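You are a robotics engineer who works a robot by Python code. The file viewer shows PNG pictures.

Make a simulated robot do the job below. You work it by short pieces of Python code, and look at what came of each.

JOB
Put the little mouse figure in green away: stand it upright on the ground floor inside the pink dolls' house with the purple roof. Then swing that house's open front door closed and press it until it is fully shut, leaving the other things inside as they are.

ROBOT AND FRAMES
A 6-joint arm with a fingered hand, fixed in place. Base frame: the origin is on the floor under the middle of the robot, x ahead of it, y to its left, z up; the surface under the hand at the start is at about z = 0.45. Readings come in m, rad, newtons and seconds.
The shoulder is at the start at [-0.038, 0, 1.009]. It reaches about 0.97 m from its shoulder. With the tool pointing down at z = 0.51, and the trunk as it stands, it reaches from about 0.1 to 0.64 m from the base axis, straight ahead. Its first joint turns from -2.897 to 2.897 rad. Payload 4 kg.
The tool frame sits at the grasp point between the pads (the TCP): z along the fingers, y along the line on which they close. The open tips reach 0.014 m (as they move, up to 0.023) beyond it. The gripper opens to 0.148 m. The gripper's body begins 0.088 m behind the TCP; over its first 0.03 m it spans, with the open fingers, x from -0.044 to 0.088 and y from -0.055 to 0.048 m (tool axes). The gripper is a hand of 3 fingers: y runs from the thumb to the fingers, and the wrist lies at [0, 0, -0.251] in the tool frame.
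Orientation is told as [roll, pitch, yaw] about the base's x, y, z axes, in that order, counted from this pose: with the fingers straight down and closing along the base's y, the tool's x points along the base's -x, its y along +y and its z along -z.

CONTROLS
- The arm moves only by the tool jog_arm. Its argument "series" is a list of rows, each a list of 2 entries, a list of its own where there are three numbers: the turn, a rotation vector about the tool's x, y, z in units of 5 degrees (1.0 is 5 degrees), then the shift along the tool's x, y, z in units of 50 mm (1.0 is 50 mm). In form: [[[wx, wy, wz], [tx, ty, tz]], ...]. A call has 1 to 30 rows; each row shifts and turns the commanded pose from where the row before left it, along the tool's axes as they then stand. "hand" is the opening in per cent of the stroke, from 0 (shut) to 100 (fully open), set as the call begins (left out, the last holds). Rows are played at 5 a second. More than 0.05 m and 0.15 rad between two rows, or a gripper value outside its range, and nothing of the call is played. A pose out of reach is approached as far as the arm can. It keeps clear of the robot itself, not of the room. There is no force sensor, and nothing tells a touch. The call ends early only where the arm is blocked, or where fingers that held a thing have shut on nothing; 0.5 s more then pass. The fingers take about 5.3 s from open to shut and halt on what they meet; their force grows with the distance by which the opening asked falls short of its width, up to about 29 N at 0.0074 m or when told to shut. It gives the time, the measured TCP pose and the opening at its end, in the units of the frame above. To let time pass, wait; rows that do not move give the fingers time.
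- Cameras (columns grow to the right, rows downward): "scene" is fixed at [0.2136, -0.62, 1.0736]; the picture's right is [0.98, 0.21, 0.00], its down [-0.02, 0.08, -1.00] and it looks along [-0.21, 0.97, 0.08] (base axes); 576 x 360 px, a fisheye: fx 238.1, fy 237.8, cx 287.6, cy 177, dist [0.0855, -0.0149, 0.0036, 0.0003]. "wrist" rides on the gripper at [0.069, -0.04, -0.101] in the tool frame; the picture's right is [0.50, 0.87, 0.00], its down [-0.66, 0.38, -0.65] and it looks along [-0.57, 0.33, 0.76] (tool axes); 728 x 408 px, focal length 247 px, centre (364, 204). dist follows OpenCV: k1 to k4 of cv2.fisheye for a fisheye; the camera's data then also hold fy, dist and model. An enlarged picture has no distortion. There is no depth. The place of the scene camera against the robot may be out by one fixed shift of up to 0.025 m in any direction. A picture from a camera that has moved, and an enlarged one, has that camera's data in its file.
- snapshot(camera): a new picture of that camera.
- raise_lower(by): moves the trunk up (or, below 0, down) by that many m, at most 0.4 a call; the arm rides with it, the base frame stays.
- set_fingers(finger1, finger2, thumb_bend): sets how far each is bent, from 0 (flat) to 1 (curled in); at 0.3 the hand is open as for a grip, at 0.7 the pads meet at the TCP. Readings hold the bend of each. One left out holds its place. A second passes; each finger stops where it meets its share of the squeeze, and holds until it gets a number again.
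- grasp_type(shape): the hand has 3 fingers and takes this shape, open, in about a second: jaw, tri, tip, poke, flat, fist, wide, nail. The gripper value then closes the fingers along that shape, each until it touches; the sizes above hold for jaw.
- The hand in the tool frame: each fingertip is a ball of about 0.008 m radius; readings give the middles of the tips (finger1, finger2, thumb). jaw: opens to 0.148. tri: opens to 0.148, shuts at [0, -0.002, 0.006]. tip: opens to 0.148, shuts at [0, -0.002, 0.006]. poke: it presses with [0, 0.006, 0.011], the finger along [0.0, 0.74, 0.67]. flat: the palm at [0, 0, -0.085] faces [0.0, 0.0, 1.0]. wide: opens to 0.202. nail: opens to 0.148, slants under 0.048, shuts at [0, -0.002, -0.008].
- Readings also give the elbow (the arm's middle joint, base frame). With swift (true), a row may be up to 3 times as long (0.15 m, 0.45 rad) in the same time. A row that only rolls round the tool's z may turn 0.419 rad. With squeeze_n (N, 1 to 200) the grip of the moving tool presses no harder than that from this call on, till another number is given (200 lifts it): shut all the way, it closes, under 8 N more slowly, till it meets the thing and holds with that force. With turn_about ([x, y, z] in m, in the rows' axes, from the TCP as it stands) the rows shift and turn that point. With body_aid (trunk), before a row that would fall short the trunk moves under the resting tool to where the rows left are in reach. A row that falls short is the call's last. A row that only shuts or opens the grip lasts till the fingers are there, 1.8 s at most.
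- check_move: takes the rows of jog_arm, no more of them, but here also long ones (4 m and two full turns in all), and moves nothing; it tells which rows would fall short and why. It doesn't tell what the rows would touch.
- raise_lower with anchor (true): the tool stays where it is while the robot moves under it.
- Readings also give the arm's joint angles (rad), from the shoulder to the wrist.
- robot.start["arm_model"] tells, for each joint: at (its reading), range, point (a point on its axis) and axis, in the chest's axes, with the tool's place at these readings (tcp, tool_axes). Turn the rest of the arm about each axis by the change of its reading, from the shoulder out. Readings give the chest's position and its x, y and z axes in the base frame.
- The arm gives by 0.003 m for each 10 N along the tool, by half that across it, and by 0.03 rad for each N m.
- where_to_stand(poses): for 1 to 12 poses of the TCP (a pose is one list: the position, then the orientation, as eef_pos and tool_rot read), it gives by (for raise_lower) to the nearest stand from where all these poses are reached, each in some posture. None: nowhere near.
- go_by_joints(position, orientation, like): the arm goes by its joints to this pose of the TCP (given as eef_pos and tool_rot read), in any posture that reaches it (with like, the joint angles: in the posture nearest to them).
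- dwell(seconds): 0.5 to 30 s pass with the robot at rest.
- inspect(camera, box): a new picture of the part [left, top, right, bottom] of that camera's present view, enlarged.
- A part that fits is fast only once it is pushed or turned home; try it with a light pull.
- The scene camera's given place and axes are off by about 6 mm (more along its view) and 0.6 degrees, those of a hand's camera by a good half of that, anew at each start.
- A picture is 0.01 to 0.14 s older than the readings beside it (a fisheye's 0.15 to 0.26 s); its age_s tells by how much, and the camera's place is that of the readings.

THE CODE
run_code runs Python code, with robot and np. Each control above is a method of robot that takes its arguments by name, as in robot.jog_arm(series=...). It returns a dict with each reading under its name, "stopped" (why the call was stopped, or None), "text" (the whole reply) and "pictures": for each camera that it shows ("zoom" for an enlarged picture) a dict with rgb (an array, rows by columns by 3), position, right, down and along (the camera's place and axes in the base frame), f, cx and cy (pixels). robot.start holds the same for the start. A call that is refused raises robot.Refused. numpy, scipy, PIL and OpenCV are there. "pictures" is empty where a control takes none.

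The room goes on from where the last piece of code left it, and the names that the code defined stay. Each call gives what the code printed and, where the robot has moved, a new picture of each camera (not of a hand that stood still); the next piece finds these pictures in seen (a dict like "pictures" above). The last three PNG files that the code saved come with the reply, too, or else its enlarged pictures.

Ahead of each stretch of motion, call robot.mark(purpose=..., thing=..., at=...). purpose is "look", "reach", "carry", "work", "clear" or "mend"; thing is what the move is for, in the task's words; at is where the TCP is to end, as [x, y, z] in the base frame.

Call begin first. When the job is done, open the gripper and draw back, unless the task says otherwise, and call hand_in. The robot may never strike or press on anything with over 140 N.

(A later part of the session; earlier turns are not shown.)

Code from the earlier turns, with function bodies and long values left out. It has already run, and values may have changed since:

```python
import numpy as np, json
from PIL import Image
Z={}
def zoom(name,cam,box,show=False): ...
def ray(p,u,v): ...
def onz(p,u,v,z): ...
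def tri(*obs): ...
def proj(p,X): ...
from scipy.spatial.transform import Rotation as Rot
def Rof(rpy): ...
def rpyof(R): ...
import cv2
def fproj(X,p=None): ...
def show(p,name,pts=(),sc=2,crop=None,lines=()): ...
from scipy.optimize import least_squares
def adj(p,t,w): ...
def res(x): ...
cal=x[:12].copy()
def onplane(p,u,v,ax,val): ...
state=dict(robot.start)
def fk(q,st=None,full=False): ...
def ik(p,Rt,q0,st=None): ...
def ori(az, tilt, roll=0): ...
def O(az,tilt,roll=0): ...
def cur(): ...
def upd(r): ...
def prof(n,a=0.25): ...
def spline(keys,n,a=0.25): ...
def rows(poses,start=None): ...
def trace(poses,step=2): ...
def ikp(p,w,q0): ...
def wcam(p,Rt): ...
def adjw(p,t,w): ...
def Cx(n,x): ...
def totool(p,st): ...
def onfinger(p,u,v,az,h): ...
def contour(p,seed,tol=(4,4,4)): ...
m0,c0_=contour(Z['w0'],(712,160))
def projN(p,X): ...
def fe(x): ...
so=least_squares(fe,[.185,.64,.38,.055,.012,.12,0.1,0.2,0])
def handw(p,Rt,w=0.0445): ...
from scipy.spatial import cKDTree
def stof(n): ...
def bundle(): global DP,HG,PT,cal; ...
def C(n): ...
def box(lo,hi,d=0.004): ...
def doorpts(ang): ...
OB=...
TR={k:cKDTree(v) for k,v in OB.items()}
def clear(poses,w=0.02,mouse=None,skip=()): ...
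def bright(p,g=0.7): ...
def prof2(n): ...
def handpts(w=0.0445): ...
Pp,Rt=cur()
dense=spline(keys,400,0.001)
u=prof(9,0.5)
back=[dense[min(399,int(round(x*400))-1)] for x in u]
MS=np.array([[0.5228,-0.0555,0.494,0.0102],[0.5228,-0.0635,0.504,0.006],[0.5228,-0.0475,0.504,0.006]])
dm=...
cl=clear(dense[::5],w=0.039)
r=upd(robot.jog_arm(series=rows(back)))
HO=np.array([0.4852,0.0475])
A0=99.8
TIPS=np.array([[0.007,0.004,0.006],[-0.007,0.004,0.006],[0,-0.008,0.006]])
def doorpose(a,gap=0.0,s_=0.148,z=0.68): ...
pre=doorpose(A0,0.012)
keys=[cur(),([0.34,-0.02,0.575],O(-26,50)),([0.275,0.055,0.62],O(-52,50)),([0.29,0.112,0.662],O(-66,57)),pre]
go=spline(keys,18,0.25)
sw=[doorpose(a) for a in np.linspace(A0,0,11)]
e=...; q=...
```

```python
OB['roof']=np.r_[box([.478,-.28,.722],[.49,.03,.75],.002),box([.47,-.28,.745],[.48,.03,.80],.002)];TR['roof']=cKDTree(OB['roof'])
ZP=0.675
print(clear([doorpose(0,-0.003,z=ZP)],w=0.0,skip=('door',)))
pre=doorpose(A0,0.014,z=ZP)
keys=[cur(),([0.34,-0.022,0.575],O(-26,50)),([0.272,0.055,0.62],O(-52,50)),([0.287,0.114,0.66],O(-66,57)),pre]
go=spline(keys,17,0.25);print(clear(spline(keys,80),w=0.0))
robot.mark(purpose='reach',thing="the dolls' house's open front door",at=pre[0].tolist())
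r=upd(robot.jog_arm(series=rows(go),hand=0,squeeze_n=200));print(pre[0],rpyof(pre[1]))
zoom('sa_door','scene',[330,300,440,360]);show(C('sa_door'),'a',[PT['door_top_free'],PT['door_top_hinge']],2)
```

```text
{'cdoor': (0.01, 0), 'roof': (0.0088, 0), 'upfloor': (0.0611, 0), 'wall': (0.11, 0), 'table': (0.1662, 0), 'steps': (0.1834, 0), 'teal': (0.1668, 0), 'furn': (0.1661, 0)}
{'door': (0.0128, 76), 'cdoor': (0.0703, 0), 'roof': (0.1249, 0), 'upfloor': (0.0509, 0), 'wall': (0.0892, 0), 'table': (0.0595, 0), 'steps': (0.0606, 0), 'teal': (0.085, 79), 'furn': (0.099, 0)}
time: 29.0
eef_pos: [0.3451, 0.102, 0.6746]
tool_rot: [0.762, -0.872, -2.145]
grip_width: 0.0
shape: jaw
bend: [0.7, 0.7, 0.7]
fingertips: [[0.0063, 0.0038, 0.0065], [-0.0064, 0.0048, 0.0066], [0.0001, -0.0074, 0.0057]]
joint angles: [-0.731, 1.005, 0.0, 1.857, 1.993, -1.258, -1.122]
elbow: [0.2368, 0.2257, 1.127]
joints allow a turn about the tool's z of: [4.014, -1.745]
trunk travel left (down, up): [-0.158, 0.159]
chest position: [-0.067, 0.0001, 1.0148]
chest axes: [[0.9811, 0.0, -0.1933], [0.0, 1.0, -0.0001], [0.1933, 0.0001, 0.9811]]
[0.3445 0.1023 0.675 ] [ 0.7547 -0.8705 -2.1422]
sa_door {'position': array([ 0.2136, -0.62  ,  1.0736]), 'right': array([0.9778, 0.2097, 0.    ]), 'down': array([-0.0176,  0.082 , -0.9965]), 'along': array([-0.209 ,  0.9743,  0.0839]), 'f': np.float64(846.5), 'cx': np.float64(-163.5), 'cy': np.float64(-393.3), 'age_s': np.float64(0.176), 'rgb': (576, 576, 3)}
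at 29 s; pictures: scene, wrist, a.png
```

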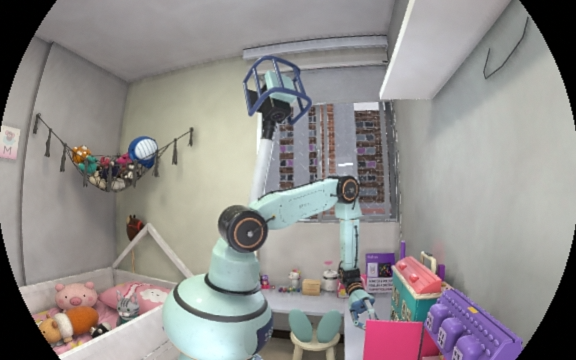

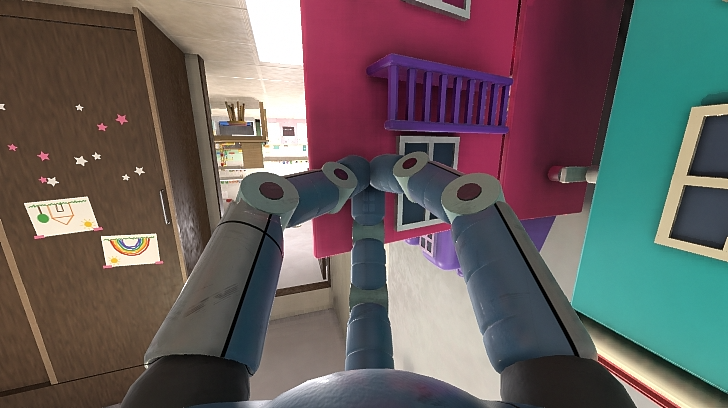

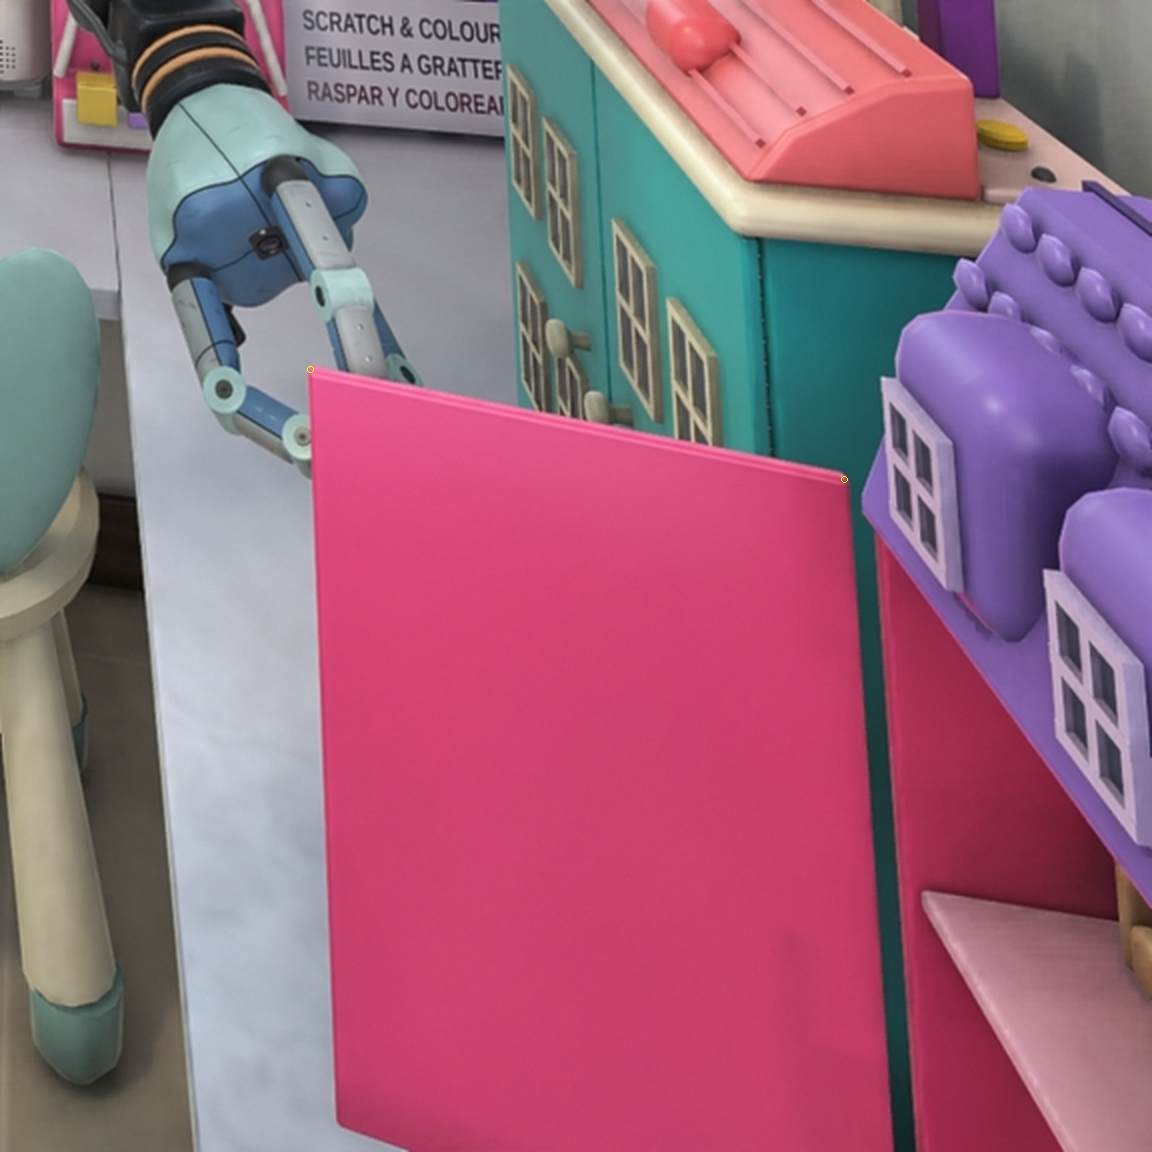

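```python
n=28;t=(np.arange(n)+0.5)/n
v=np.minimum(np.sin(np.minimum(1,t/0.28)*np.pi/2),np.sin(np.minimum(1,(1-t)/0.42)*np.pi/2)**1.3+0.04);u=np.cumsum(v)/v.sum()
AS=A0+np.degrees(0.014/0.148);angs=AS*(1-u);print(np.round(angs,1))
sw=[doorpose(min(a,A0),max(0,np.radians(a-A0))*0.148+0.0005,z=ZP) for a in angs]
ck=robot.check_move(series=rows(sw));assert ck['text'].startswith('every row')
robot.mark(purpose='work',thing="the dolls' house's open front door",at=sw[-1][0].tolist())
r=upd(robot.jog_arm(series=rows(sw)));print(sw[-1][0],rpyof(sw[-1][1]))
Z['wb']=r['pictures']['wrist']
def C(n):
    p=Cx(n,cal);k=n[1] if n[1]!='_' else '0'
    return p if n[0]=='s' or k not in DP else adj(p,DP[k][:3],DP[k][3:6])
zoom('sb_door','scene',[380,355,500,360]);show(C('sb_door'),'a',[PT['knob'],PT['dorm_bot_near'],PT['rail_far']],2)
zoom('wb_door','wrist',[180,0,560,200]);show(C('wb_door'),'b',[],2)
```

```text
[104.7 103.2 100.8  97.5  93.5  89.   84.1  79.   73.9  68.8  63.7  58.7  53.6  48.5  43.4  38.3  33.2  28.2  23.2  18.5  14.2  10.4   7.2   4.6   2.6   1.2
   0.4   0. ]
time: 34.8
eef_pos: [0.4655, -0.1015, 0.6729]
tool_rot: [0.944, -0.95, -1.047]
grip_width: 0.0
shape: jaw
bend: [0.7, 0.7, 0.7]
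fingertips: [[0.0064, 0.0051, 0.0051], [-0.0064, 0.0048, 0.0066], [0.0001, -0.0074, 0.0057]]
joint angles: [0.312, 1.045, 0.0, 2.25, -0.304, -1.562, -1.089]
elbow: [0.3106, -0.1048, 1.0969]
joints allow a turn about the tool's z of: [4.014, -1.92]
trunk travel left (down, up): [-0.158, 0.159]
chest position: [-0.067, -0.0, 1.0148]
chest axes: [[0.9812, 0.0, -0.1932], [0.0, 1.0, 0.0], [0.1932, 0.0, 0.9812]]
[ 0.4683 -0.1005  0.675 ] [ 0.9416 -0.9507 -1.036 ]
Traceback (most recent call last):
  File "code41", line 8, in <module>
    Z['wb']=r['pictures']['wrist']
            ~~~~~~~~~~~~~^^^^^^^^^
KeyError: 'wrist'
at 35 s; pictures: scene, wrist
```

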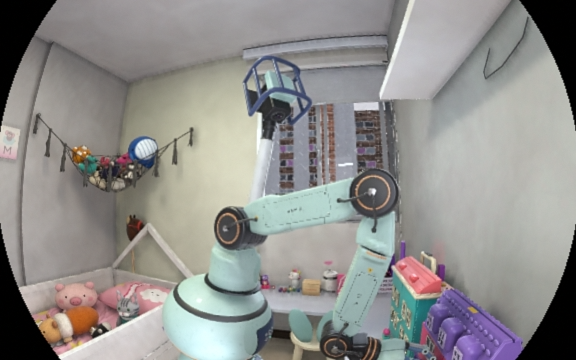

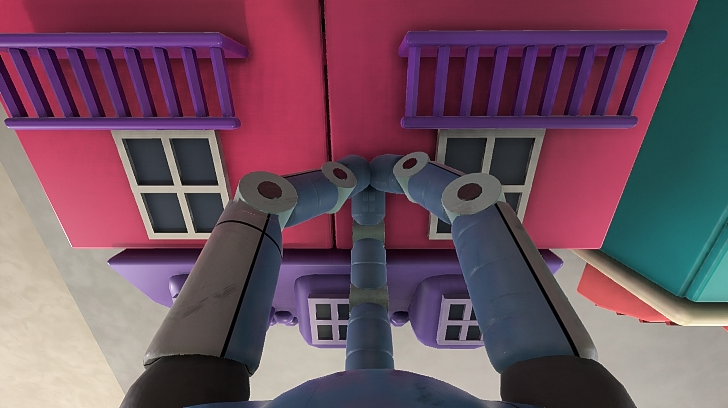

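```python
Z['wb']=seen['wrist']
def C(n):
    p=Cx(n,cal);k=n[1] if n[1]!='_' else '0'
    return p if n[0]=='s' or k not in DP else adj(p,DP[k][:3],DP[k][3:6])
zoom('sb_door','scene',[400,355,560,360]);show(C('sb_door'),'a',[PT['knob'],PT['dorm_bot_near'],PT['rail_far']],4,crop=(0,120,250,440))
zoom('wb_door','wrist',[200,10,450,150]);show(C('wb_door'),'b',[],2)
zoom('wb_top','wrist',[300,225,370,265]);show(C('wb_top'),'c',[],1)
```

```text
sb_door {'position': array([ 0.2136, -0.62  ,  1.0736]), 'right': array([0.9778, 0.2097, 0.    ]), 'down': array([-0.0176,  0.082 , -0.9965]), 'along': array([-0.209 ,  0.9743,  0.0839]), 'f': np.float64(371.6), 'cx': np.float64(-221.2), 'cy': np.float64(-221.2), 'age_s': np.float64(0.166), 'rgb': (576, 576, 3)}
wb_door {'position': array([ 0.3433, -0.0998,  0.634 ]), 'right': array([0.0067, 1.    , 0.0031]), 'down': array([-0.3561, -0.0005,  0.9345]), 'along': array([ 0.9345, -0.0074,  0.3561]), 'f': np.float64(719.9), 'cx': np.float64(477.6), 'cy': np.float64(565.1), 'age_s': np.float64(0.106), 'rgb': (408, 728, 3)}
wb_top {'position': array([ 0.3433, -0.0998,  0.634 ]), 'right': array([0.0067, 1.    , 0.0031]), 'down': array([-0.3561, -0.0005,  0.9345]), 'along': array([ 0.9345, -0.0074,  0.3561]), 'f': np.float64(2521.5), 'cx': np.float64(659.8), 'cy': np.float64(-214.2), 'age_s': np.float64(0.106), 'rgb': (408, 728, 3)}
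at 35 s; pictures: a.png, b.png, c.png
```

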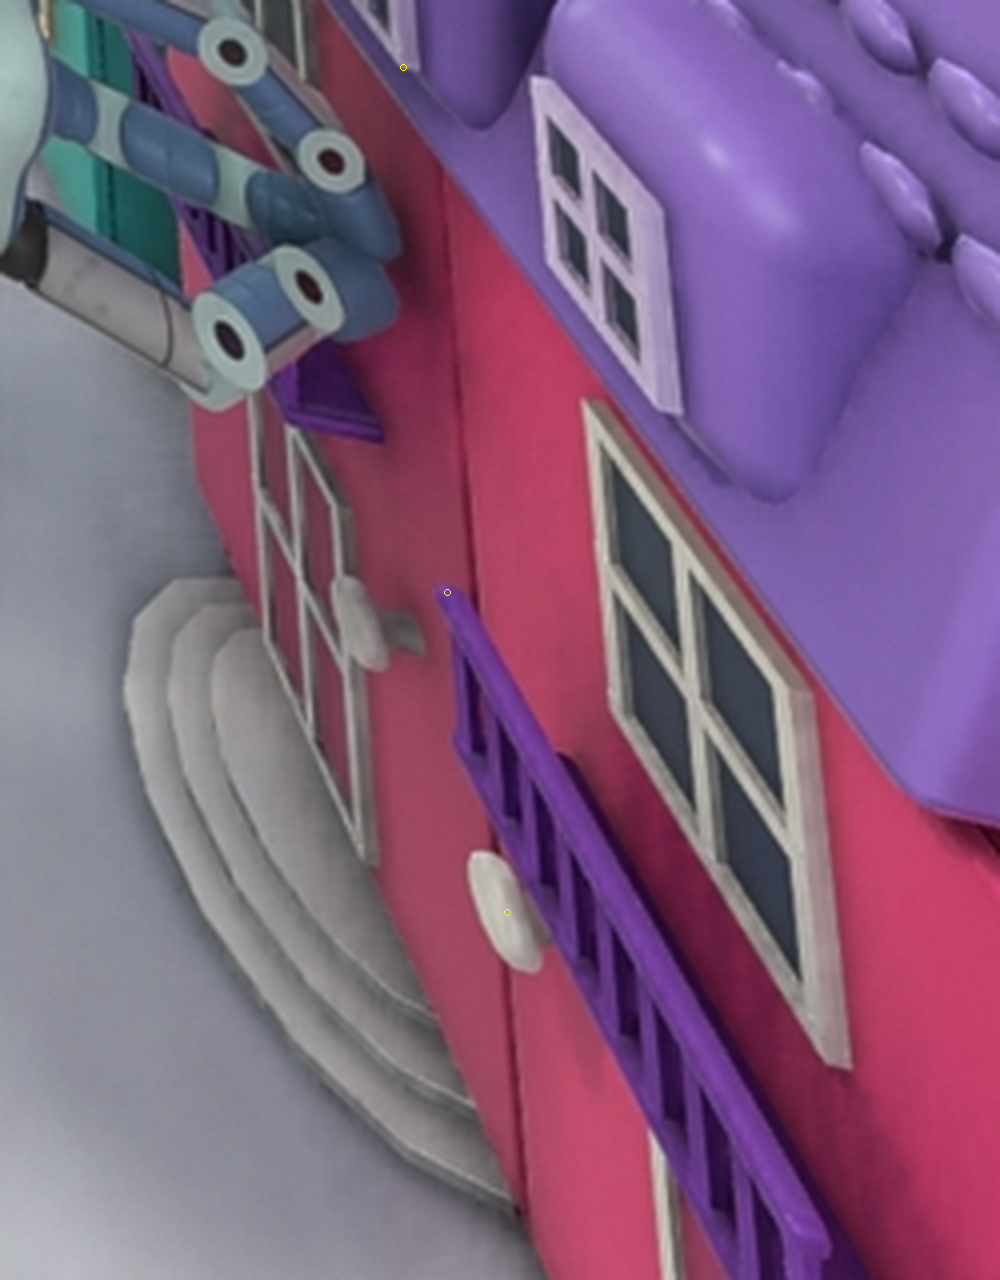

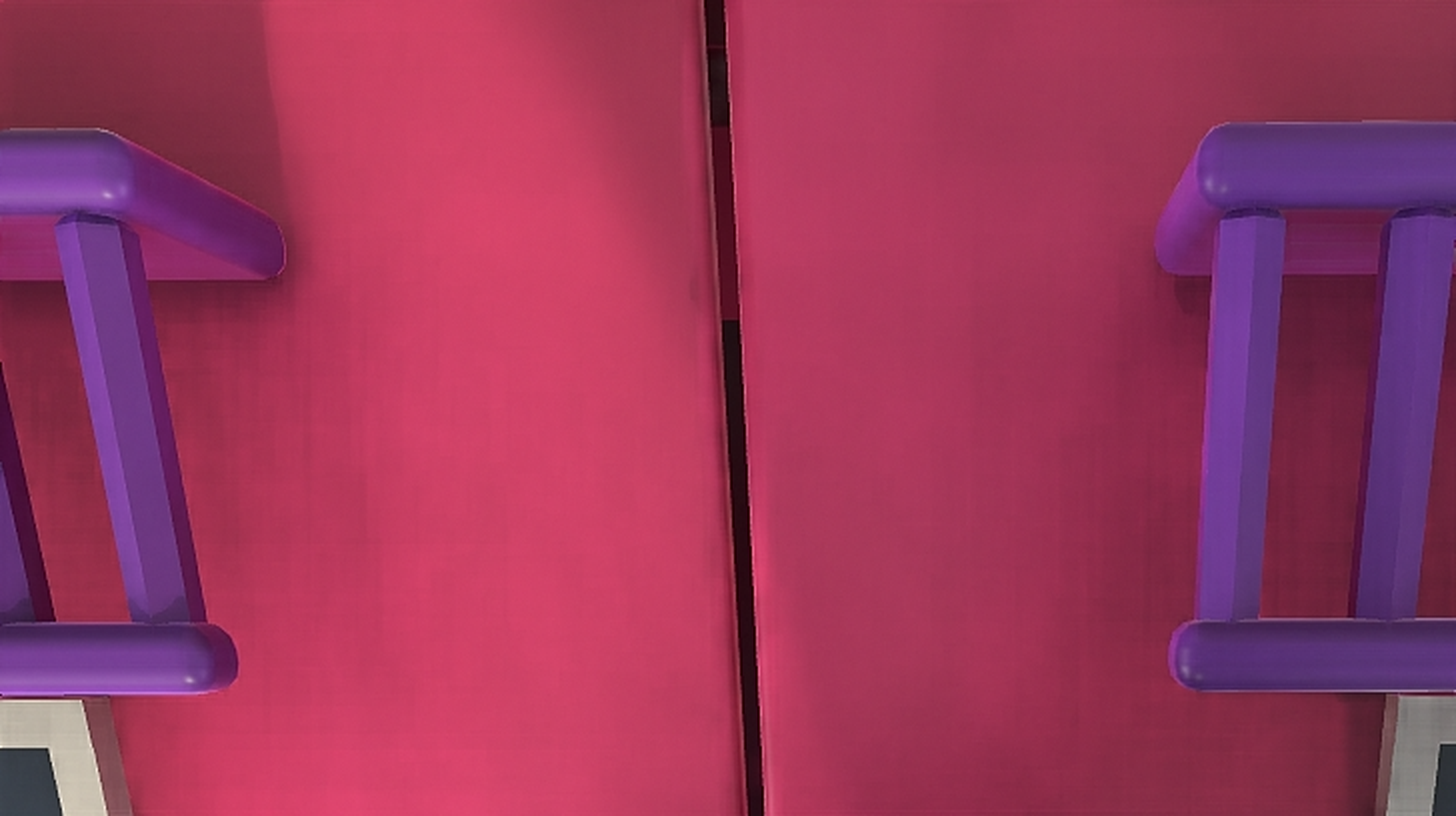

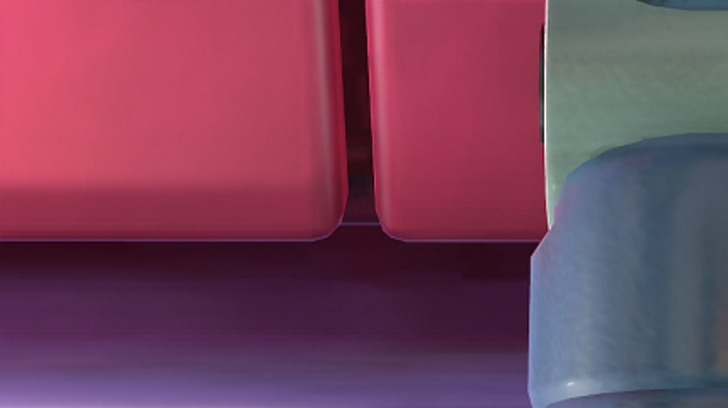

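```python
c=C('sb_door');print('tip front',onplane(c,100.5,181,1,-0.104),'DIP',onplane(c,83.2,160,1,-0.109), 'door face',onplane(c,111.5,165,1,-0.1235))
def seam(name):
    g=Z[name]['rgb'][...,0].astype(float);return g
Pp,Rt=cur()
robot.mark(purpose='work',thing="the dolls' house's front door",at=(Pp+[0.003,0,0]).tolist())
r=upd(robot.jog_arm(series=rows([(Pp+[d,0,0],Rt) for d in(0.001,0.002,0.003)])))
zoom('wc_top','wrist',[300,225,370,265]);show(C('wc_top'),'c',[],1)
zoom('sc_door','scene',[400,355,560,360]);show(C('sc_door'),'a',[PT['knob'],PT['dorm_bot_near'],PT['rail_far']],4,crop=(0,120,250,440))
```

```text
tip front [ 0.4844 -0.104   0.679 ] DIP [ 0.4666 -0.109   0.7015] door face [ 0.4865 -0.1235  0.712 ]
time: 35.8
eef_pos: [0.4703, -0.1007, 0.6748]
tool_rot: [0.945, -0.951, -1.045]
grip_width: 0.0
shape: jaw
bend: [0.7, 0.7, 0.7]
fingertips: [[0.0066, 0.0034, 0.0056], [-0.0064, 0.0048, 0.0066], [0.0001, -0.0074, 0.0057]]
joint angles: [0.307, 1.04, 0.0, 2.244, -0.298, -1.553, -1.086]
elbow: [0.3143, -0.1026, 1.0989]
joints allow a turn about the tool's z of: [4.014, -1.92]
trunk travel left (down, up): [-0.158, 0.159]
chest position: [-0.0672, -0.0, 1.0148]
chest axes: [[0.9812, 0.0, -0.1931], [0.0, 1.0, 0.0], [0.1931, 0.0, 0.9812]]
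wc_top {'position': array([ 0.3465, -0.1015,  0.6346]), 'right': array([0.0078, 1.    , 0.0032]), 'down': array([-0.3572, -0.0002,  0.934 ]), 'along': array([ 0.934 , -0.0085,  0.3571]), 'f': np.float64(2521.5), 'cx': np.float64(659.8), 'cy': np.float64(-214.2), 'age_s': np.float64(0.107), 'rgb': (408, 728, 3)}
sc_door {'position': array([ 0.2136, -0.62  ,  1.0736]), 'right': array([0.9778, 0.2097, 0.    ]), 'down': array([-0.0176,  0.082 , -0.9965]), 'along': array([-0.209 ,  0.9743,  0.0839]), 'f': np.float64(371.6), 'cx': np.float64(-221.2), 'cy': np.float64(-221.2), 'age_s': np.float64(0.168), 'rgb': (576, 576, 3)}
at 36 s; pictures: scene, wrist, c.png, a.png
```

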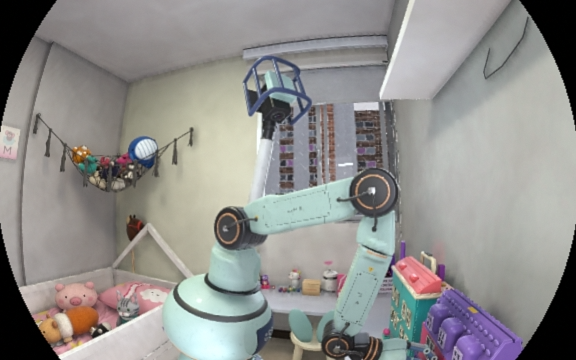

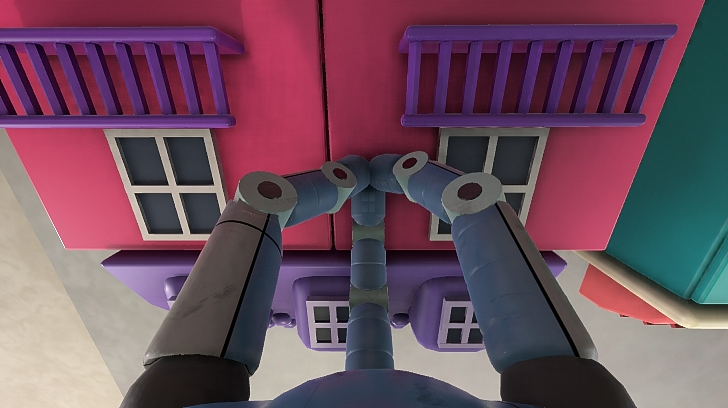

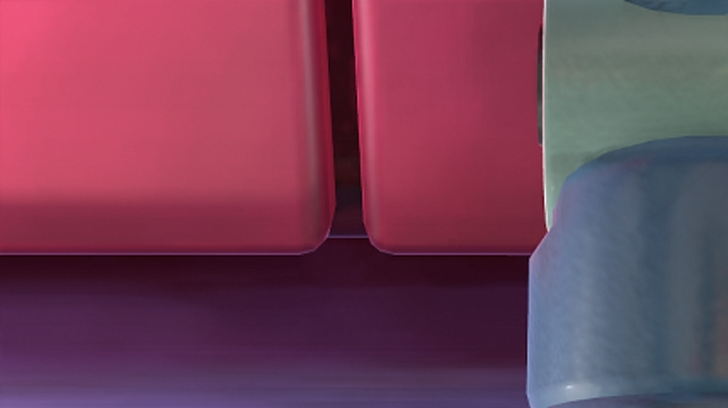

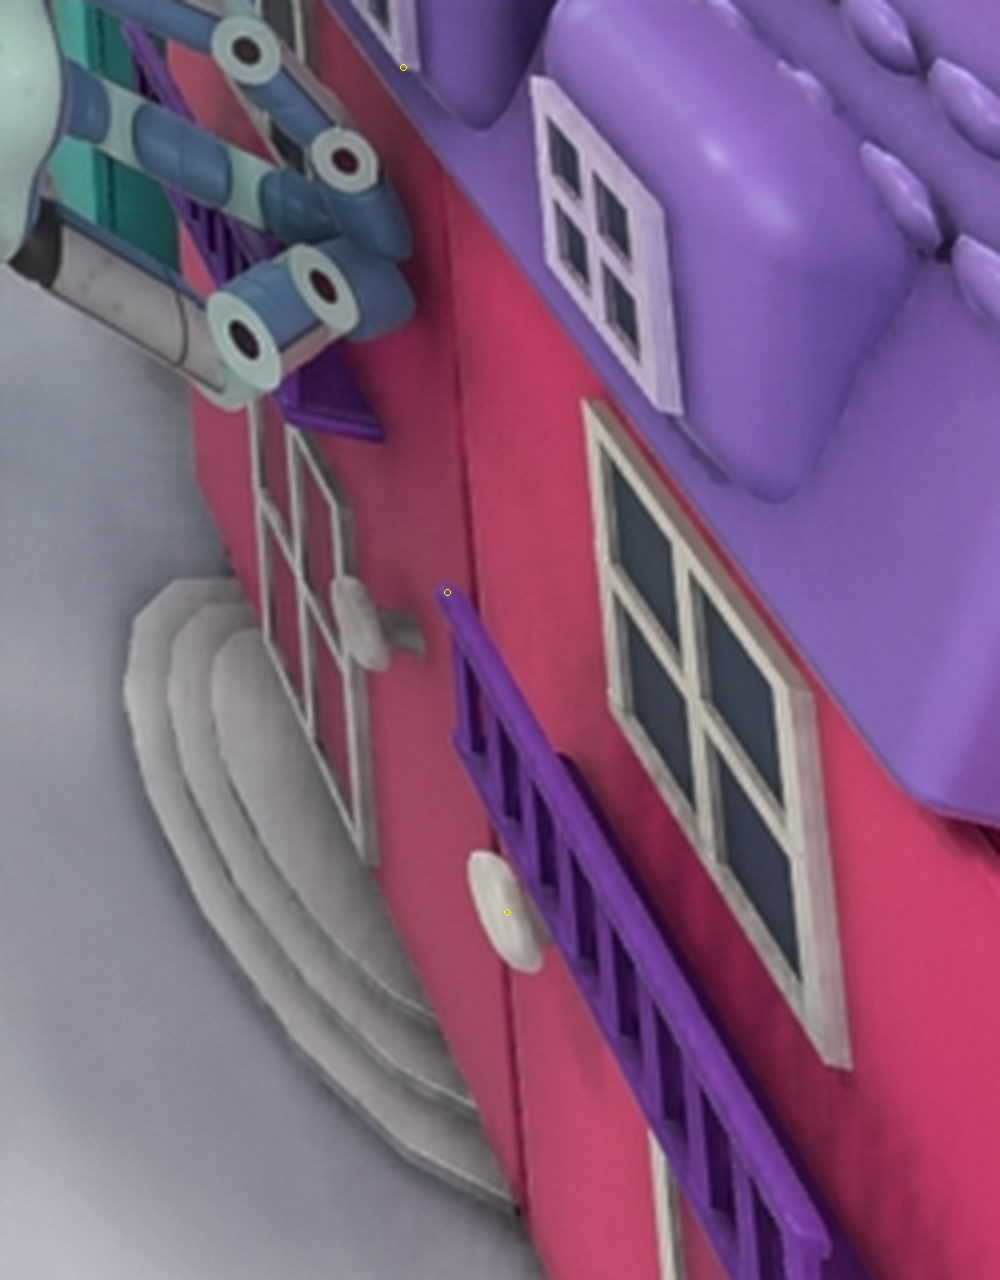

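```python
Pp,Rt=cur()
end=(np.array([0.37,-0.115,0.66]),O(0,55))
out=spline([(Pp,Rt),([0.43,-0.103,0.674],O(0,65)),end],9,0.2)
trace(out,4);print(clear([end],w=0.148,skip=('door',)))
ck=robot.check_move(series=rows(out));assert ck['text'].startswith('every row')
robot.mark(purpose='clear',thing="the dolls' house's front door",at=end[0].tolist())
r=upd(robot.jog_arm(series=rows(out),hand=100))
```

```text
0 [ 0.4645 -0.1009  0.6749] [ 0.311   1.0371  0.      2.2599 -0.302  -1.554  -1.0924] 0.0 wrist [ 0.2299 -0.0997  0.7631]
4 [ 0.4116 -0.1056  0.6712] [ 0.3786  0.9964  0.      2.3951 -0.3635 -1.5133 -1.1395] 0.0 wrist [ 0.1899 -0.1059  0.7881]
8 [ 0.37  -0.115  0.66 ] [ 0.4494  0.9737  0.      2.4696 -0.4129 -1.4287 -1.1781] 0.0 wrist [ 0.1647 -0.115   0.8038]
max step 0.013589140832018296 0.03724135048567964
{'cdoor': (0.0543, 0), 'roof': (0.0443, 0), 'upfloor': (0.1329, 0), 'wall': (0.1534, 0), 'table': (0.1646, 0), 'steps': (0.1778, 0), 'teal': (0.1801, 0), 'furn': (0.2174, 0)}
time: 38.0
eef_pos: [0.3711, -0.1158, 0.6612]
tool_rot: [0.624, -0.788, -0.786]
grip_width: 0.1484
shape: jaw
bend: [0.3, 0.3, 0.25]
fingertips: [[0.0715, 0.041, 0.0068], [-0.0712, 0.0417, 0.0069], [-0.0003, -0.0823, 0.006]]
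joint angles: [0.454, 0.972, 0.0, 2.466, -0.422, -1.424, -1.178]
elbow: [0.2885, -0.1443, 1.1276]
joints allow a turn about the tool's z of: [4.189, -1.745]
trunk travel left (down, up): [-0.158, 0.159]
chest position: [-0.0671, -0.0, 1.0148]
chest axes: [[0.9812, 0.0, -0.1932], [0.0, 1.0, 0.0], [0.1932, 0.0, 0.9812]]
at 38 s; pictures: scene, wrist
```

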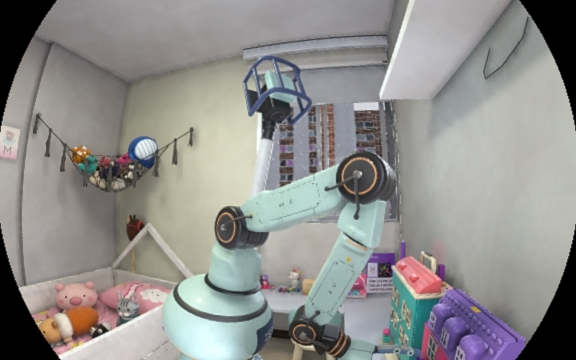

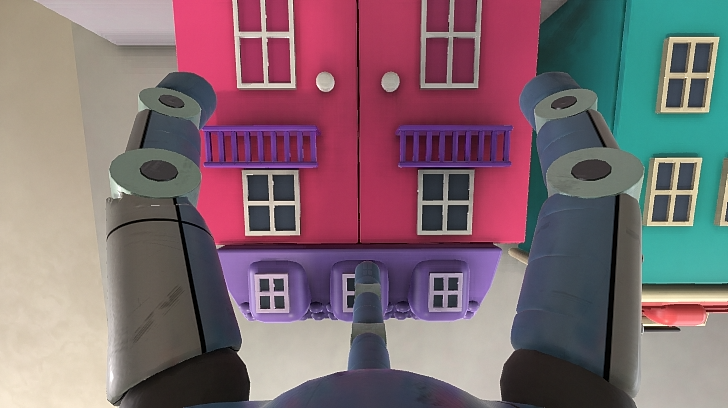

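```python
zoom('wd_top','wrist',[325,220,395,260]);show(C('wd_top'),'c',[],1)
zoom('sd_door','scene',[340,350,560,360]);show(C('sd_door'),'a',[PT['knob'],PT['dorm_bot_near'],PT['rail_far']],2)
```

```text
wd_top {'position': array([ 0.2411, -0.1161,  0.6536]), 'right': array([-0.0048,  1.    ,  0.0007]), 'down': array([-0.1038, -0.0012,  0.9946]), 'along': array([0.9946, 0.0047, 0.1038]), 'f': np.float64(2521.5), 'cx': np.float64(404.8), 'cy': np.float64(-163.2), 'age_s': np.float64(0.109), 'rgb': (408, 728, 3)}
sd_door {'position': array([ 0.2136, -0.62  ,  1.0736]), 'right': array([0.9778, 0.2097, 0.    ]), 'down': array([-0.0176,  0.082 , -0.9965]), 'along': array([-0.209 ,  0.9743,  0.0839]), 'f': np.float64(305.5), 'cx': np.float64(-79.3), 'cy': np.float64(-79.3), 'age_s': np.float64(0.17), 'rgb': (576, 576, 3)}
at 38 s; pictures: c.png, a.png
```

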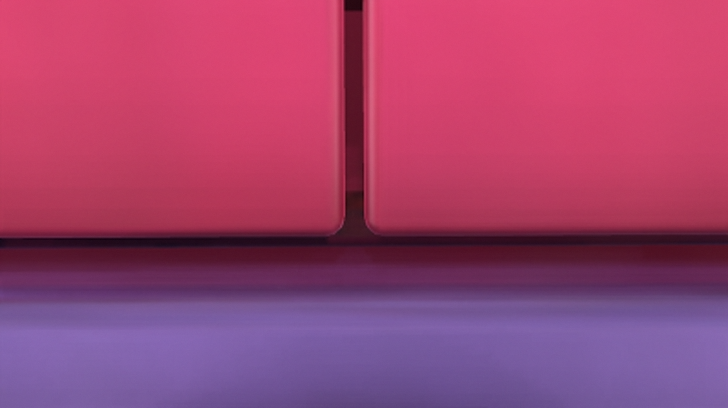

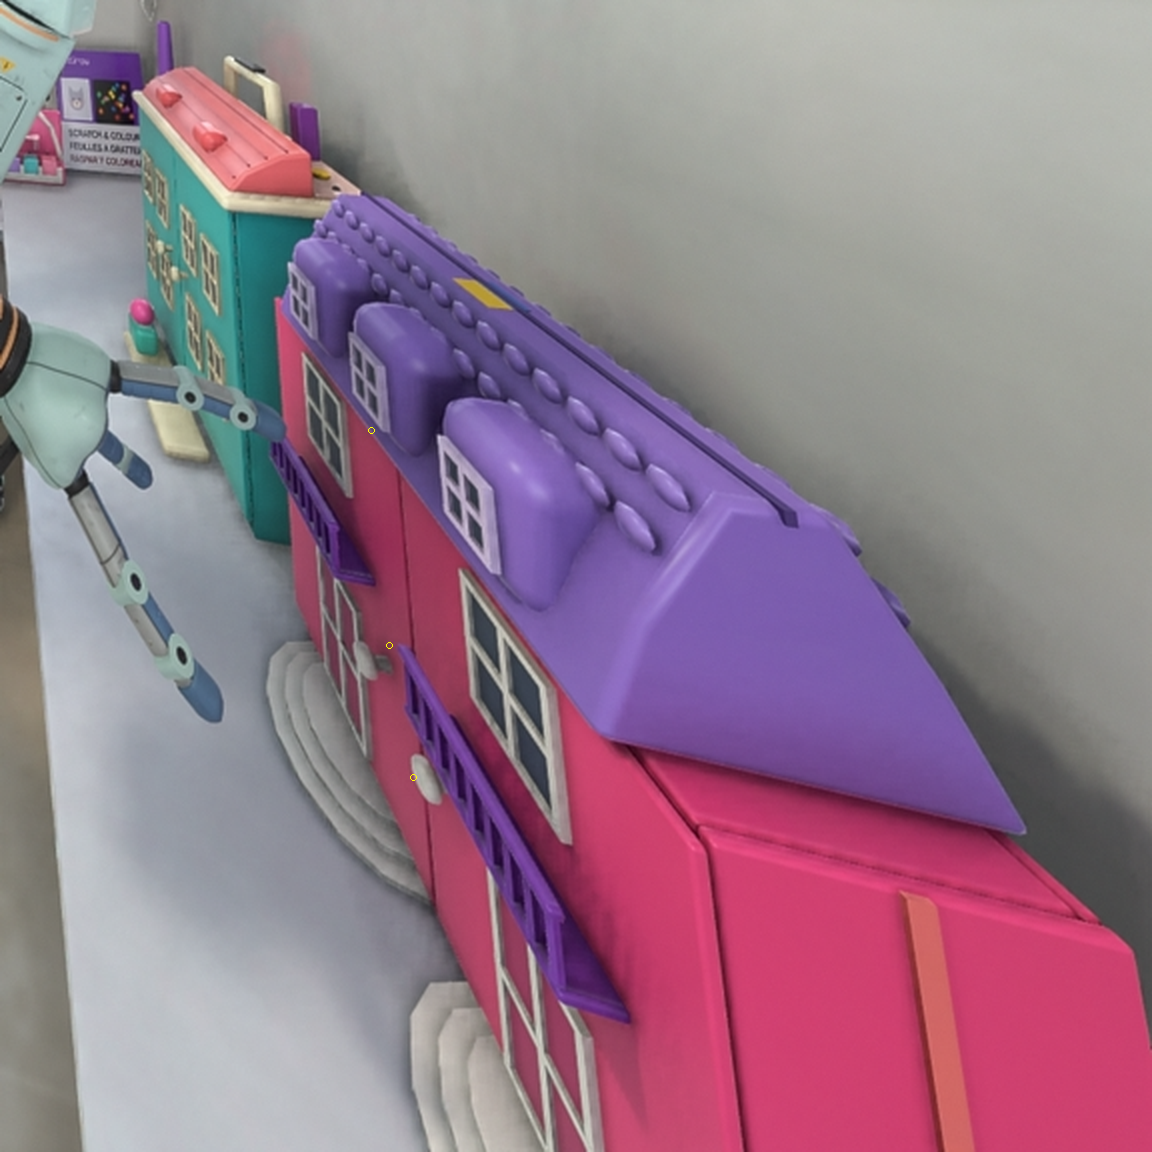

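```python
zoom('se_win','scene',[400,355,560,360]);zoom('se_all','scene',[320,240,540,360])
for a,b,reg in(('s_win','se_win',(slice(100,400),slice(130,500))),('s_all','se_all',(slice(200,450),slice(240,520)))):
    g=lambda n:cv2.cvtColor(Z[n]['rgb'],cv2.COLOR_RGB2GRAY).astype(np.float32)[reg]
    print(cv2.phaseCorrelate(g(a),g(b)))
Image.fromarray(np.hstack([Z['s_win']['rgb'],Z['se_win']['rgb']])).save('a.png')
Z['we']=seen['wrist'];show(C('we'),'b',[PT[k] for k in('knob','rail_far','win_top_far','win_bot_near','dorm_bot_near','teal_knob')],2)
```

```text
se_win {'position': array([ 0.2136, -0.62  ,  1.0736]), 'right': array([0.9778, 0.2097, 0.    ]), 'down': array([-0.0176,  0.082 , -0.9965]), 'along': array([-0.209 ,  0.9743,  0.0839]), 'f': np.float64(371.6), 'cx': np.float64(-221.2), 'cy': np.float64(-221.2), 'age_s': np.float64(0.17), 'rgb': (576, 576, 3)}
se_all {'position': array([ 0.2136, -0.62  ,  1.0736]), 'right': array([0.9778, 0.2097, 0.    ]), 'down': array([-0.0176,  0.082 , -0.9965]), 'along': array([-0.209 ,  0.9743,  0.0839]), 'f': np.float64(287.3), 'cx': np.float64(-40.2), 'cy': np.float64(-40.2), 'age_s': np.float64(0.17), 'rgb': (576, 576, 3)}
((9.926050417081228, 0.8383971533213241), 0.6779861189439562)
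((7.225196622383805, 0.5569976310680858), 0.6932365732192993)
at 38 s; pictures: a.png, b.png
```

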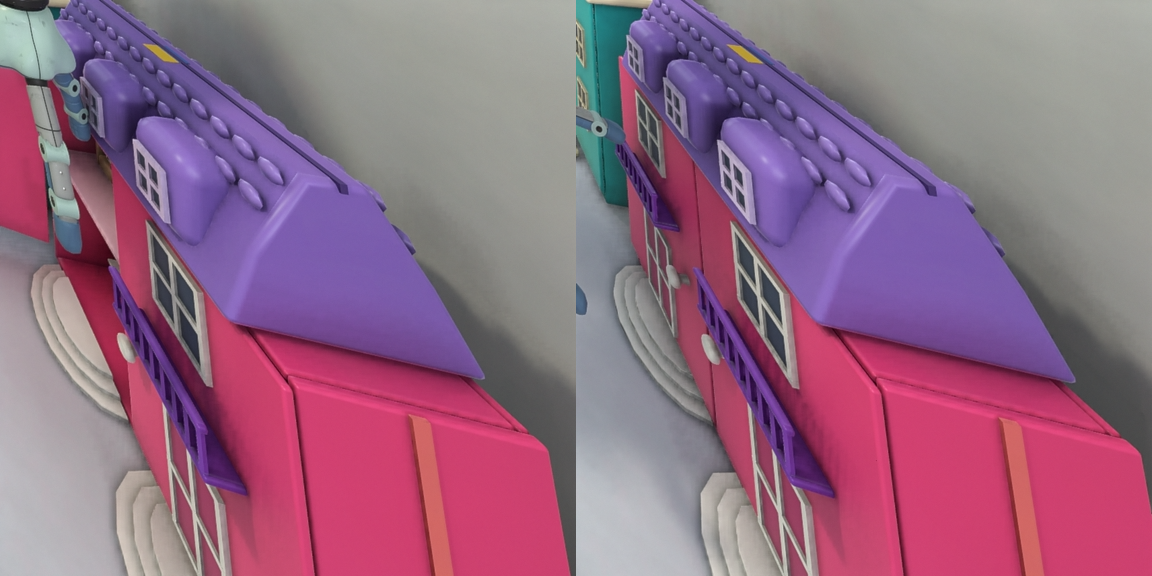

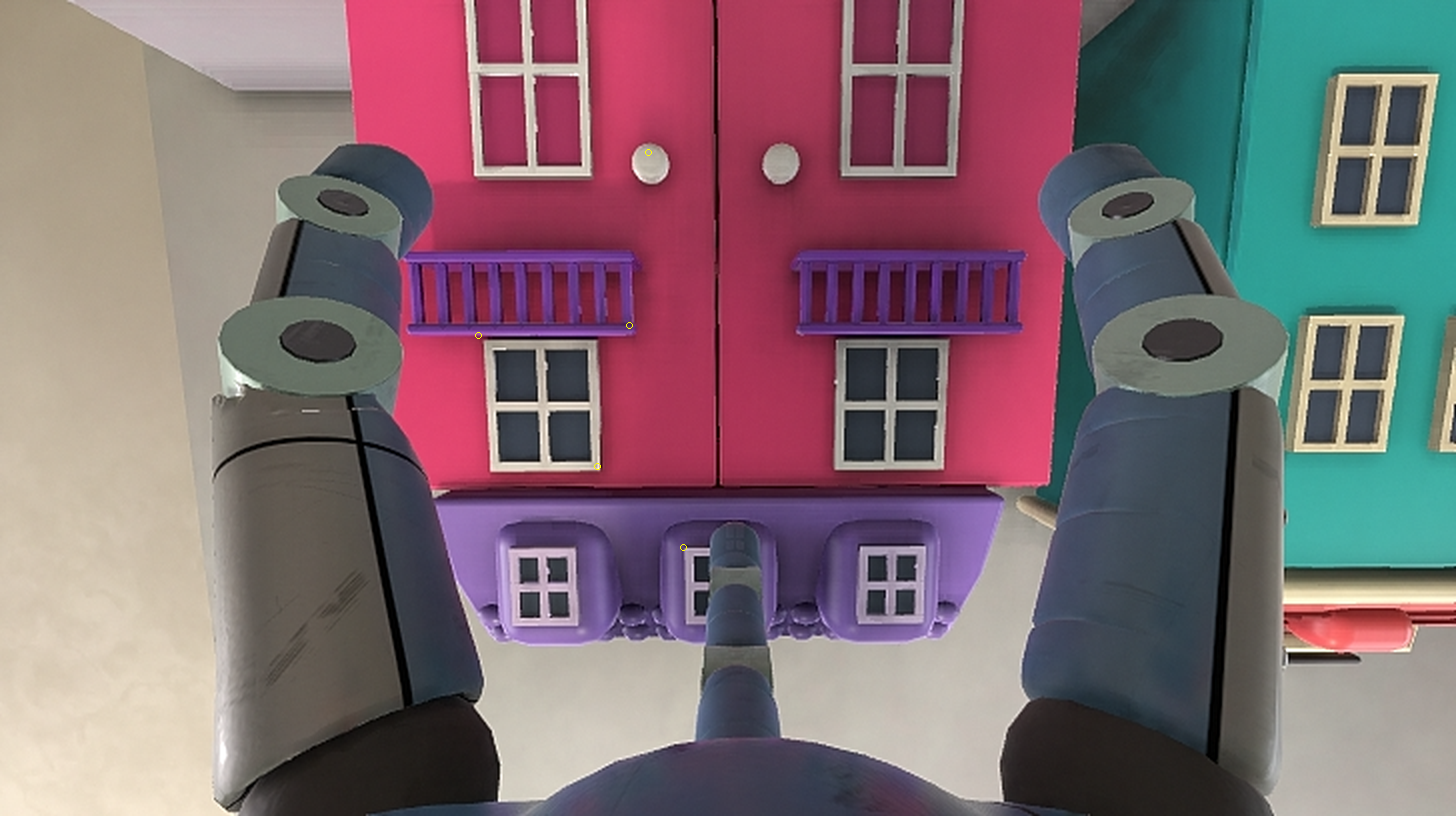

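```python
ga=cv2.cvtColor(Z['sc_door']['rgb'],cv2.COLOR_RGB2GRAY);gb=cv2.cvtColor(Z['se_win']['rgb'],cv2.COLOR_RGB2GRAY)
c=C('se_win')
Xs=[PT[k] for k in('knob','win_top_far','win_bot_far','win_bot_near','win_top_near','dorm_bot_near','dorm_top_near','rail_far','cdoor_top_hinge','lowwin_bot_far')]
Xs+=[onplane(c,129,471,2,0.455),onplane(c,43,265,2,0.455),onplane(c,142,487,2,0.46),onplane(c,484,377,2,0.725)]
Xs=np.array(Xs);uv=projN(c,Xs).astype(np.float32)
uv2,st_,_=cv2.calcOpticalFlowPyrLK(ga,gb,uv[:,None],(uv+[9,1]).astype(np.float32)[:,None],winSize=(13,13),maxLevel=1,flags=cv2.OPTFLOW_USE_INITIAL_FLOW)
uv2=uv2[:,0];print(np.c_[Xs,uv2-uv])
c0_=np.array([0.545,-0.124,0.45])
f=lambda x:(projN(c,(Xs-c0_)@Rot.from_rotvec(x[3:]).as_matrix().T+c0_+x[:3])-uv2).ravel()
so=least_squares(f,np.zeros(6),loss='soft_l1',f_scale=0.2);print('shift',so.x[:3],'turn deg',np.degrees(so.x[3:]),np.round(so.fun,1))
```

```text
Traceback (most recent call last):
  File "code47", line 6, in <module>
    uv2,st_,_=cv2.calcOpticalFlowPyrLK(ga,gb,uv[:,None],(uv+[9,1]).astype(np.float32)[:,None],winSize=(13,13),maxLevel=1,flags=cv2.OPTFLOW_USE_INITIAL_FLOW)
              ~~~~~~~~~~~~~~~~~~~~~~~~^^^^^^^^^^^^^^^^^^^^^^^^^^^^^^^^^^^^^^^^^^^^^^^^^^^^^^^^^^^^^^^^^^^^^^^^^^^^^^^^^^^^^^^^^^^^^^^^^^^^^^^^^^^^^^^^^^^^^^
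cv2.error: OpenCV(4.12.0) :-1: error: (-5:Bad argument) in function 'calcOpticalFlowPyrLK'
> Overload resolution failed:
>  - Layout of the output array nextPts is incompatible with cv::Mat
>  - Expected Ptr<cv::UMat> for argument 'nextPts'
at 38 s; pictures: none, as the robot has not moved
```

```python
A=np.ascontiguousarray(uv.reshape(-1,1,2),dtype=np.float32);B=np.ascontiguousarray(A+np.float32([9,1]))
uv2,st_,_=cv2.calcOpticalFlowPyrLK(ga,gb,A,B,winSize=(13,13),maxLevel=1,flags=cv2.OPTFLOW_USE_INITIAL_FLOW)
uv2=uv2[:,0];print(np.c_[Xs,uv2-uv])
c0_=np.array([0.545,-0.124,0.45])
f=lambda x:(projN(c,(Xs-c0_)@Rot.from_rotvec(x[3:]).as_matrix().T+c0_+x[:3])-uv2).ravel()
so=least_squares(f,np.zeros(6),loss='soft_l1',f_scale=0.2,x_scale=0.001);print('shift',so.x[:3],'turn deg',np.degrees(so.x[3:]),np.round(so.fun,1))
zoom('se_teal','scene',[350,340,480,360])
for nm,reg in(('teal house',(slice(0,100),slice(120,290))),('far toys',(slice(0,30),slice(12,115)))):
    g=lambda n:cv2.cvtColor(Z[n]['rgb'],cv2.COLOR_RGB2GRAY).astype(np.float32)[reg]
    print(nm,cv2.phaseCorrelate(g('s1_house'),g('se_teal')))
```

```text
[[   0.4724   -0.1516    0.5702 -109.8659 -234.2754]
 [   0.4825   -0.1807    0.712     9.147     2.0619]
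 [   0.4812   -0.181     0.6487    8.8469    1.2351]
 [   0.4817   -0.2348    0.6488   10.4335    1.8668]
 [   0.4817   -0.2346    0.7126   10.0072    1.332 ]
 [   0.4715   -0.1381    0.7486    7.5048    0.6067]
 [   0.4718   -0.1383    0.7878    7.5793    0.5309]
 [   0.4612   -0.1595    0.6454    8.0897    0.8093]
 [   0.488    -0.2914    0.7222   12.2335    2.1379]
 [   0.481    -0.1813    0.479     9.4983    1.8909]
 [   0.47     -0.1429    0.455     8.723     2.2796]
 [   0.4684    0.0263    0.455     6.309     0.9965]
 [   0.474    -0.1543    0.46      8.0606    1.9634]
 [   0.6164   -0.2616    0.725    14.4352    3.1124]]
shift [0.0074 0.0002 0.0001] turn deg [-0.0058 -0.019  -0.2262] [118.2 235.6  -0.5  -1.   -0.    0.1  -0.1  -0.1  -0.    0.1   0.1   0.1  -0.1   0.1   0.1   0.3   0.1  -0.1  -0.1   0.2  -0.2  -0.5  -0.1  -0.1   0.7  -0.1
   0.1   0. ]
se_teal {'position': array([ 0.2136, -0.62  ,  1.0736]), 'right': array([0.9778, 0.2097, 0.    ]), 'down': array([-0.0176,  0.082 , -0.9965]), 'along': array([-0.209 ,  0.9743,  0.0839]), 'f': np.float64(631.3), 'cx': np.float64(-192.5), 'cy': np.float64(-329.4), 'age_s': np.float64(0.17), 'rgb': (576, 576, 3)}
teal house ((0.09306715156220946, -0.034086336474629775), 0.6752070613437229)
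far toys ((0.1302994955338761, -0.07314378463631321), 0.9109519340373852)
at 38 s; pictures: 096_zoom.png
```

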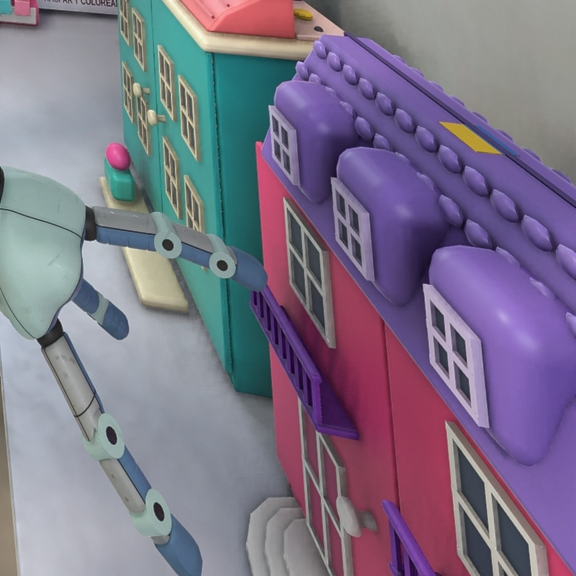

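```python
SH=np.array([0.0074,0,0])
for k in('cdoor','roof','upfloor','wall','steps','furn'): TR[k]=cKDTree(OB[k]+SH)
TR['door']=cKDTree(doorpts(0)+SH)
end=(np.array([0.395,-0.08,0.522]),O(0,71))
lk=spline([cur(),([0.378,-0.098,0.59],O(0,63)),end],10,0.35)
trace(lk,3);print(clear(lk,w=0.148));print(wcam(*end)['position'])
print(robot.check_move(series=rows(lk))['text'])
```

```text
0 [ 0.3714 -0.1148  0.657 ] [ 0.4518  0.9893  0.      2.4583 -0.4215 -1.4413 -1.1807] 0.0 wrist [ 0.1647 -0.1161  0.7988]
3 [ 0.3752 -0.1029  0.6092] [ 0.3997  1.2042  0.      2.3332 -0.3806 -1.6227 -1.1984] 0.0 wrist [ 0.1564 -0.1032  0.7314]
6 [ 0.3861 -0.0885  0.5537] [ 0.3295  1.422   0.      2.1297 -0.3277 -1.7564 -1.1788] 0.0 wrist [ 0.155  -0.0884  0.6508]
9 [ 0.395 -0.08   0.522] [ 0.2875  1.5361  0.      1.9874 -0.2926 -1.8    -1.1561] 0.0 wrist [ 0.158  -0.08    0.6036]
max step 0.019522385625451125 0.03751658842830835
{'door': (0.0321, 7), 'cdoor': (0.061, 0), 'roof': (0.0514, 0), 'upfloor': (0.0656, 9), 'wall': (0.1122, 9), 'table': (0.0111, 9), 'steps': (0.0634, 9), 'teal': (0.1311, 9), 'furn': (0.1457, 9)}
[ 0.2735 -0.0801  0.4795]
every row is in reach
fingertips at the last pose, as now bent (base frame): [[0.386, -0.009, 0.48], [0.426, -0.08, 0.597], [0.386, -0.151, 0.48]]
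at 38 s; pictures: scene, wrist
```

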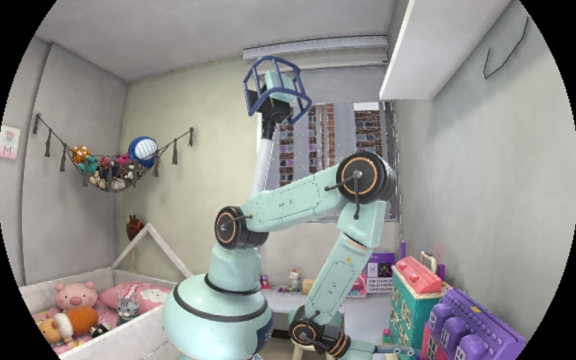

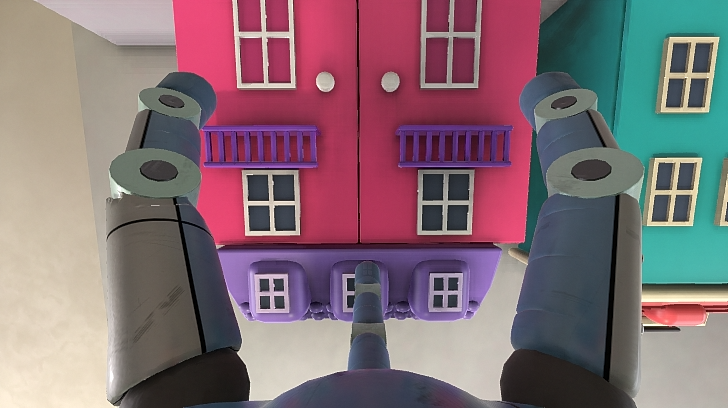

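```python
end=(np.array([0.385,-0.085,0.527]),O(0,70))
lk=spline([cur(),([0.375,-0.10,0.594],O(0,62.5)),end],10,0.35)
ck=robot.check_move(series=rows(lk));assert ck['text'].startswith('every row');print(clear(lk,w=0.148))
robot.mark(purpose='look',thing='little mouse figure in green',at=end[0].tolist())
r=upd(robot.jog_arm(series=rows(lk)))
Pp,Rt=cur();u0,v0=proj(wcam(Pp,Rt),[0.5,-0.07,0.463]);print(u0,v0)
zoom('wf_slit','wrist',[int(u0-100),int(v0-30),int(u0+100),int(v0+30)])
zoom('wf_m','wrist',[int(u0-30),int(v0-20),int(u0+60),int(v0+20)])
K=[PT[k]+SH for k in('tab1','tab2','chair1','chair2')]+[[0.5302,-0.0555+d,0.46] for d in(-0.012,0.012)]
show(bright(C('wf_slit'),0.55),'a',K,2);show(bright(C('wf_m'),0.55),'b',K,2)
```

```text
{'door': (0.0392, 7), 'cdoor': (0.0611, 0), 'roof': (0.0514, 0), 'upfloor': (0.0743, 9), 'wall': (0.124, 9), 'table': (0.0205, 9), 'steps': (0.0751, 9), 'teal': (0.1411, 9), 'furn': (0.1554, 9)}
time: 40.5
eef_pos: [0.3835, -0.0855, 0.5268]
tool_rot: [0.935, -0.947, -1.032]
grip_width: 0.1484
shape: jaw
bend: [0.3, 0.3, 0.25]
fingertips: [[0.0715, 0.041, 0.0068], [-0.0712, 0.0417, 0.0069], [-0.0003, -0.0823, 0.006]]
joint angles: [0.318, 1.52, 0.0, 2.033, -0.321, -1.803, -1.175]
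elbow: [0.3126, -0.1164, 0.9218]
joints allow a turn about the tool's z of: [4.189, -1.745]
trunk travel left (down, up): [-0.158, 0.159]
chest position: [-0.0671, -0.0, 1.0148]
chest axes: [[0.9812, 0.0, -0.1932], [0.0, 1.0, 0.0], [0.1932, 0.0, 0.9812]]
382.0482264049276 82.24765194394519
wf_slit {'position': array([ 0.2587, -0.0851,  0.4887]), 'right': array([0.0024, 1.    , 0.0016]), 'down': array([-0.3505, -0.0006,  0.9366]), 'along': array([ 0.9366, -0.0028,  0.3505]), 'f': np.float64(899.8), 'cx': np.float64(298.5), 'cy': np.float64(648.1), 'age_s': np.float64(0.129), 'rgb': (408, 728, 3)}
wf_m {'position': array([ 0.2587, -0.0851,  0.4887]), 'right': array([0.0024, 1.    , 0.0016]), 'down': array([-0.3505, -0.0006,  0.9366]), 'along': array([ 0.9366, -0.0028,  0.3505]), 'f': np.float64(1999.7), 'cx': np.float64(97.1), 'cy': np.float64(1190.8), 'age_s': np.float64(0.129), 'rgb': (408, 728, 3)}
at 40 s; pictures: scene, wrist, a.png, b.png
```

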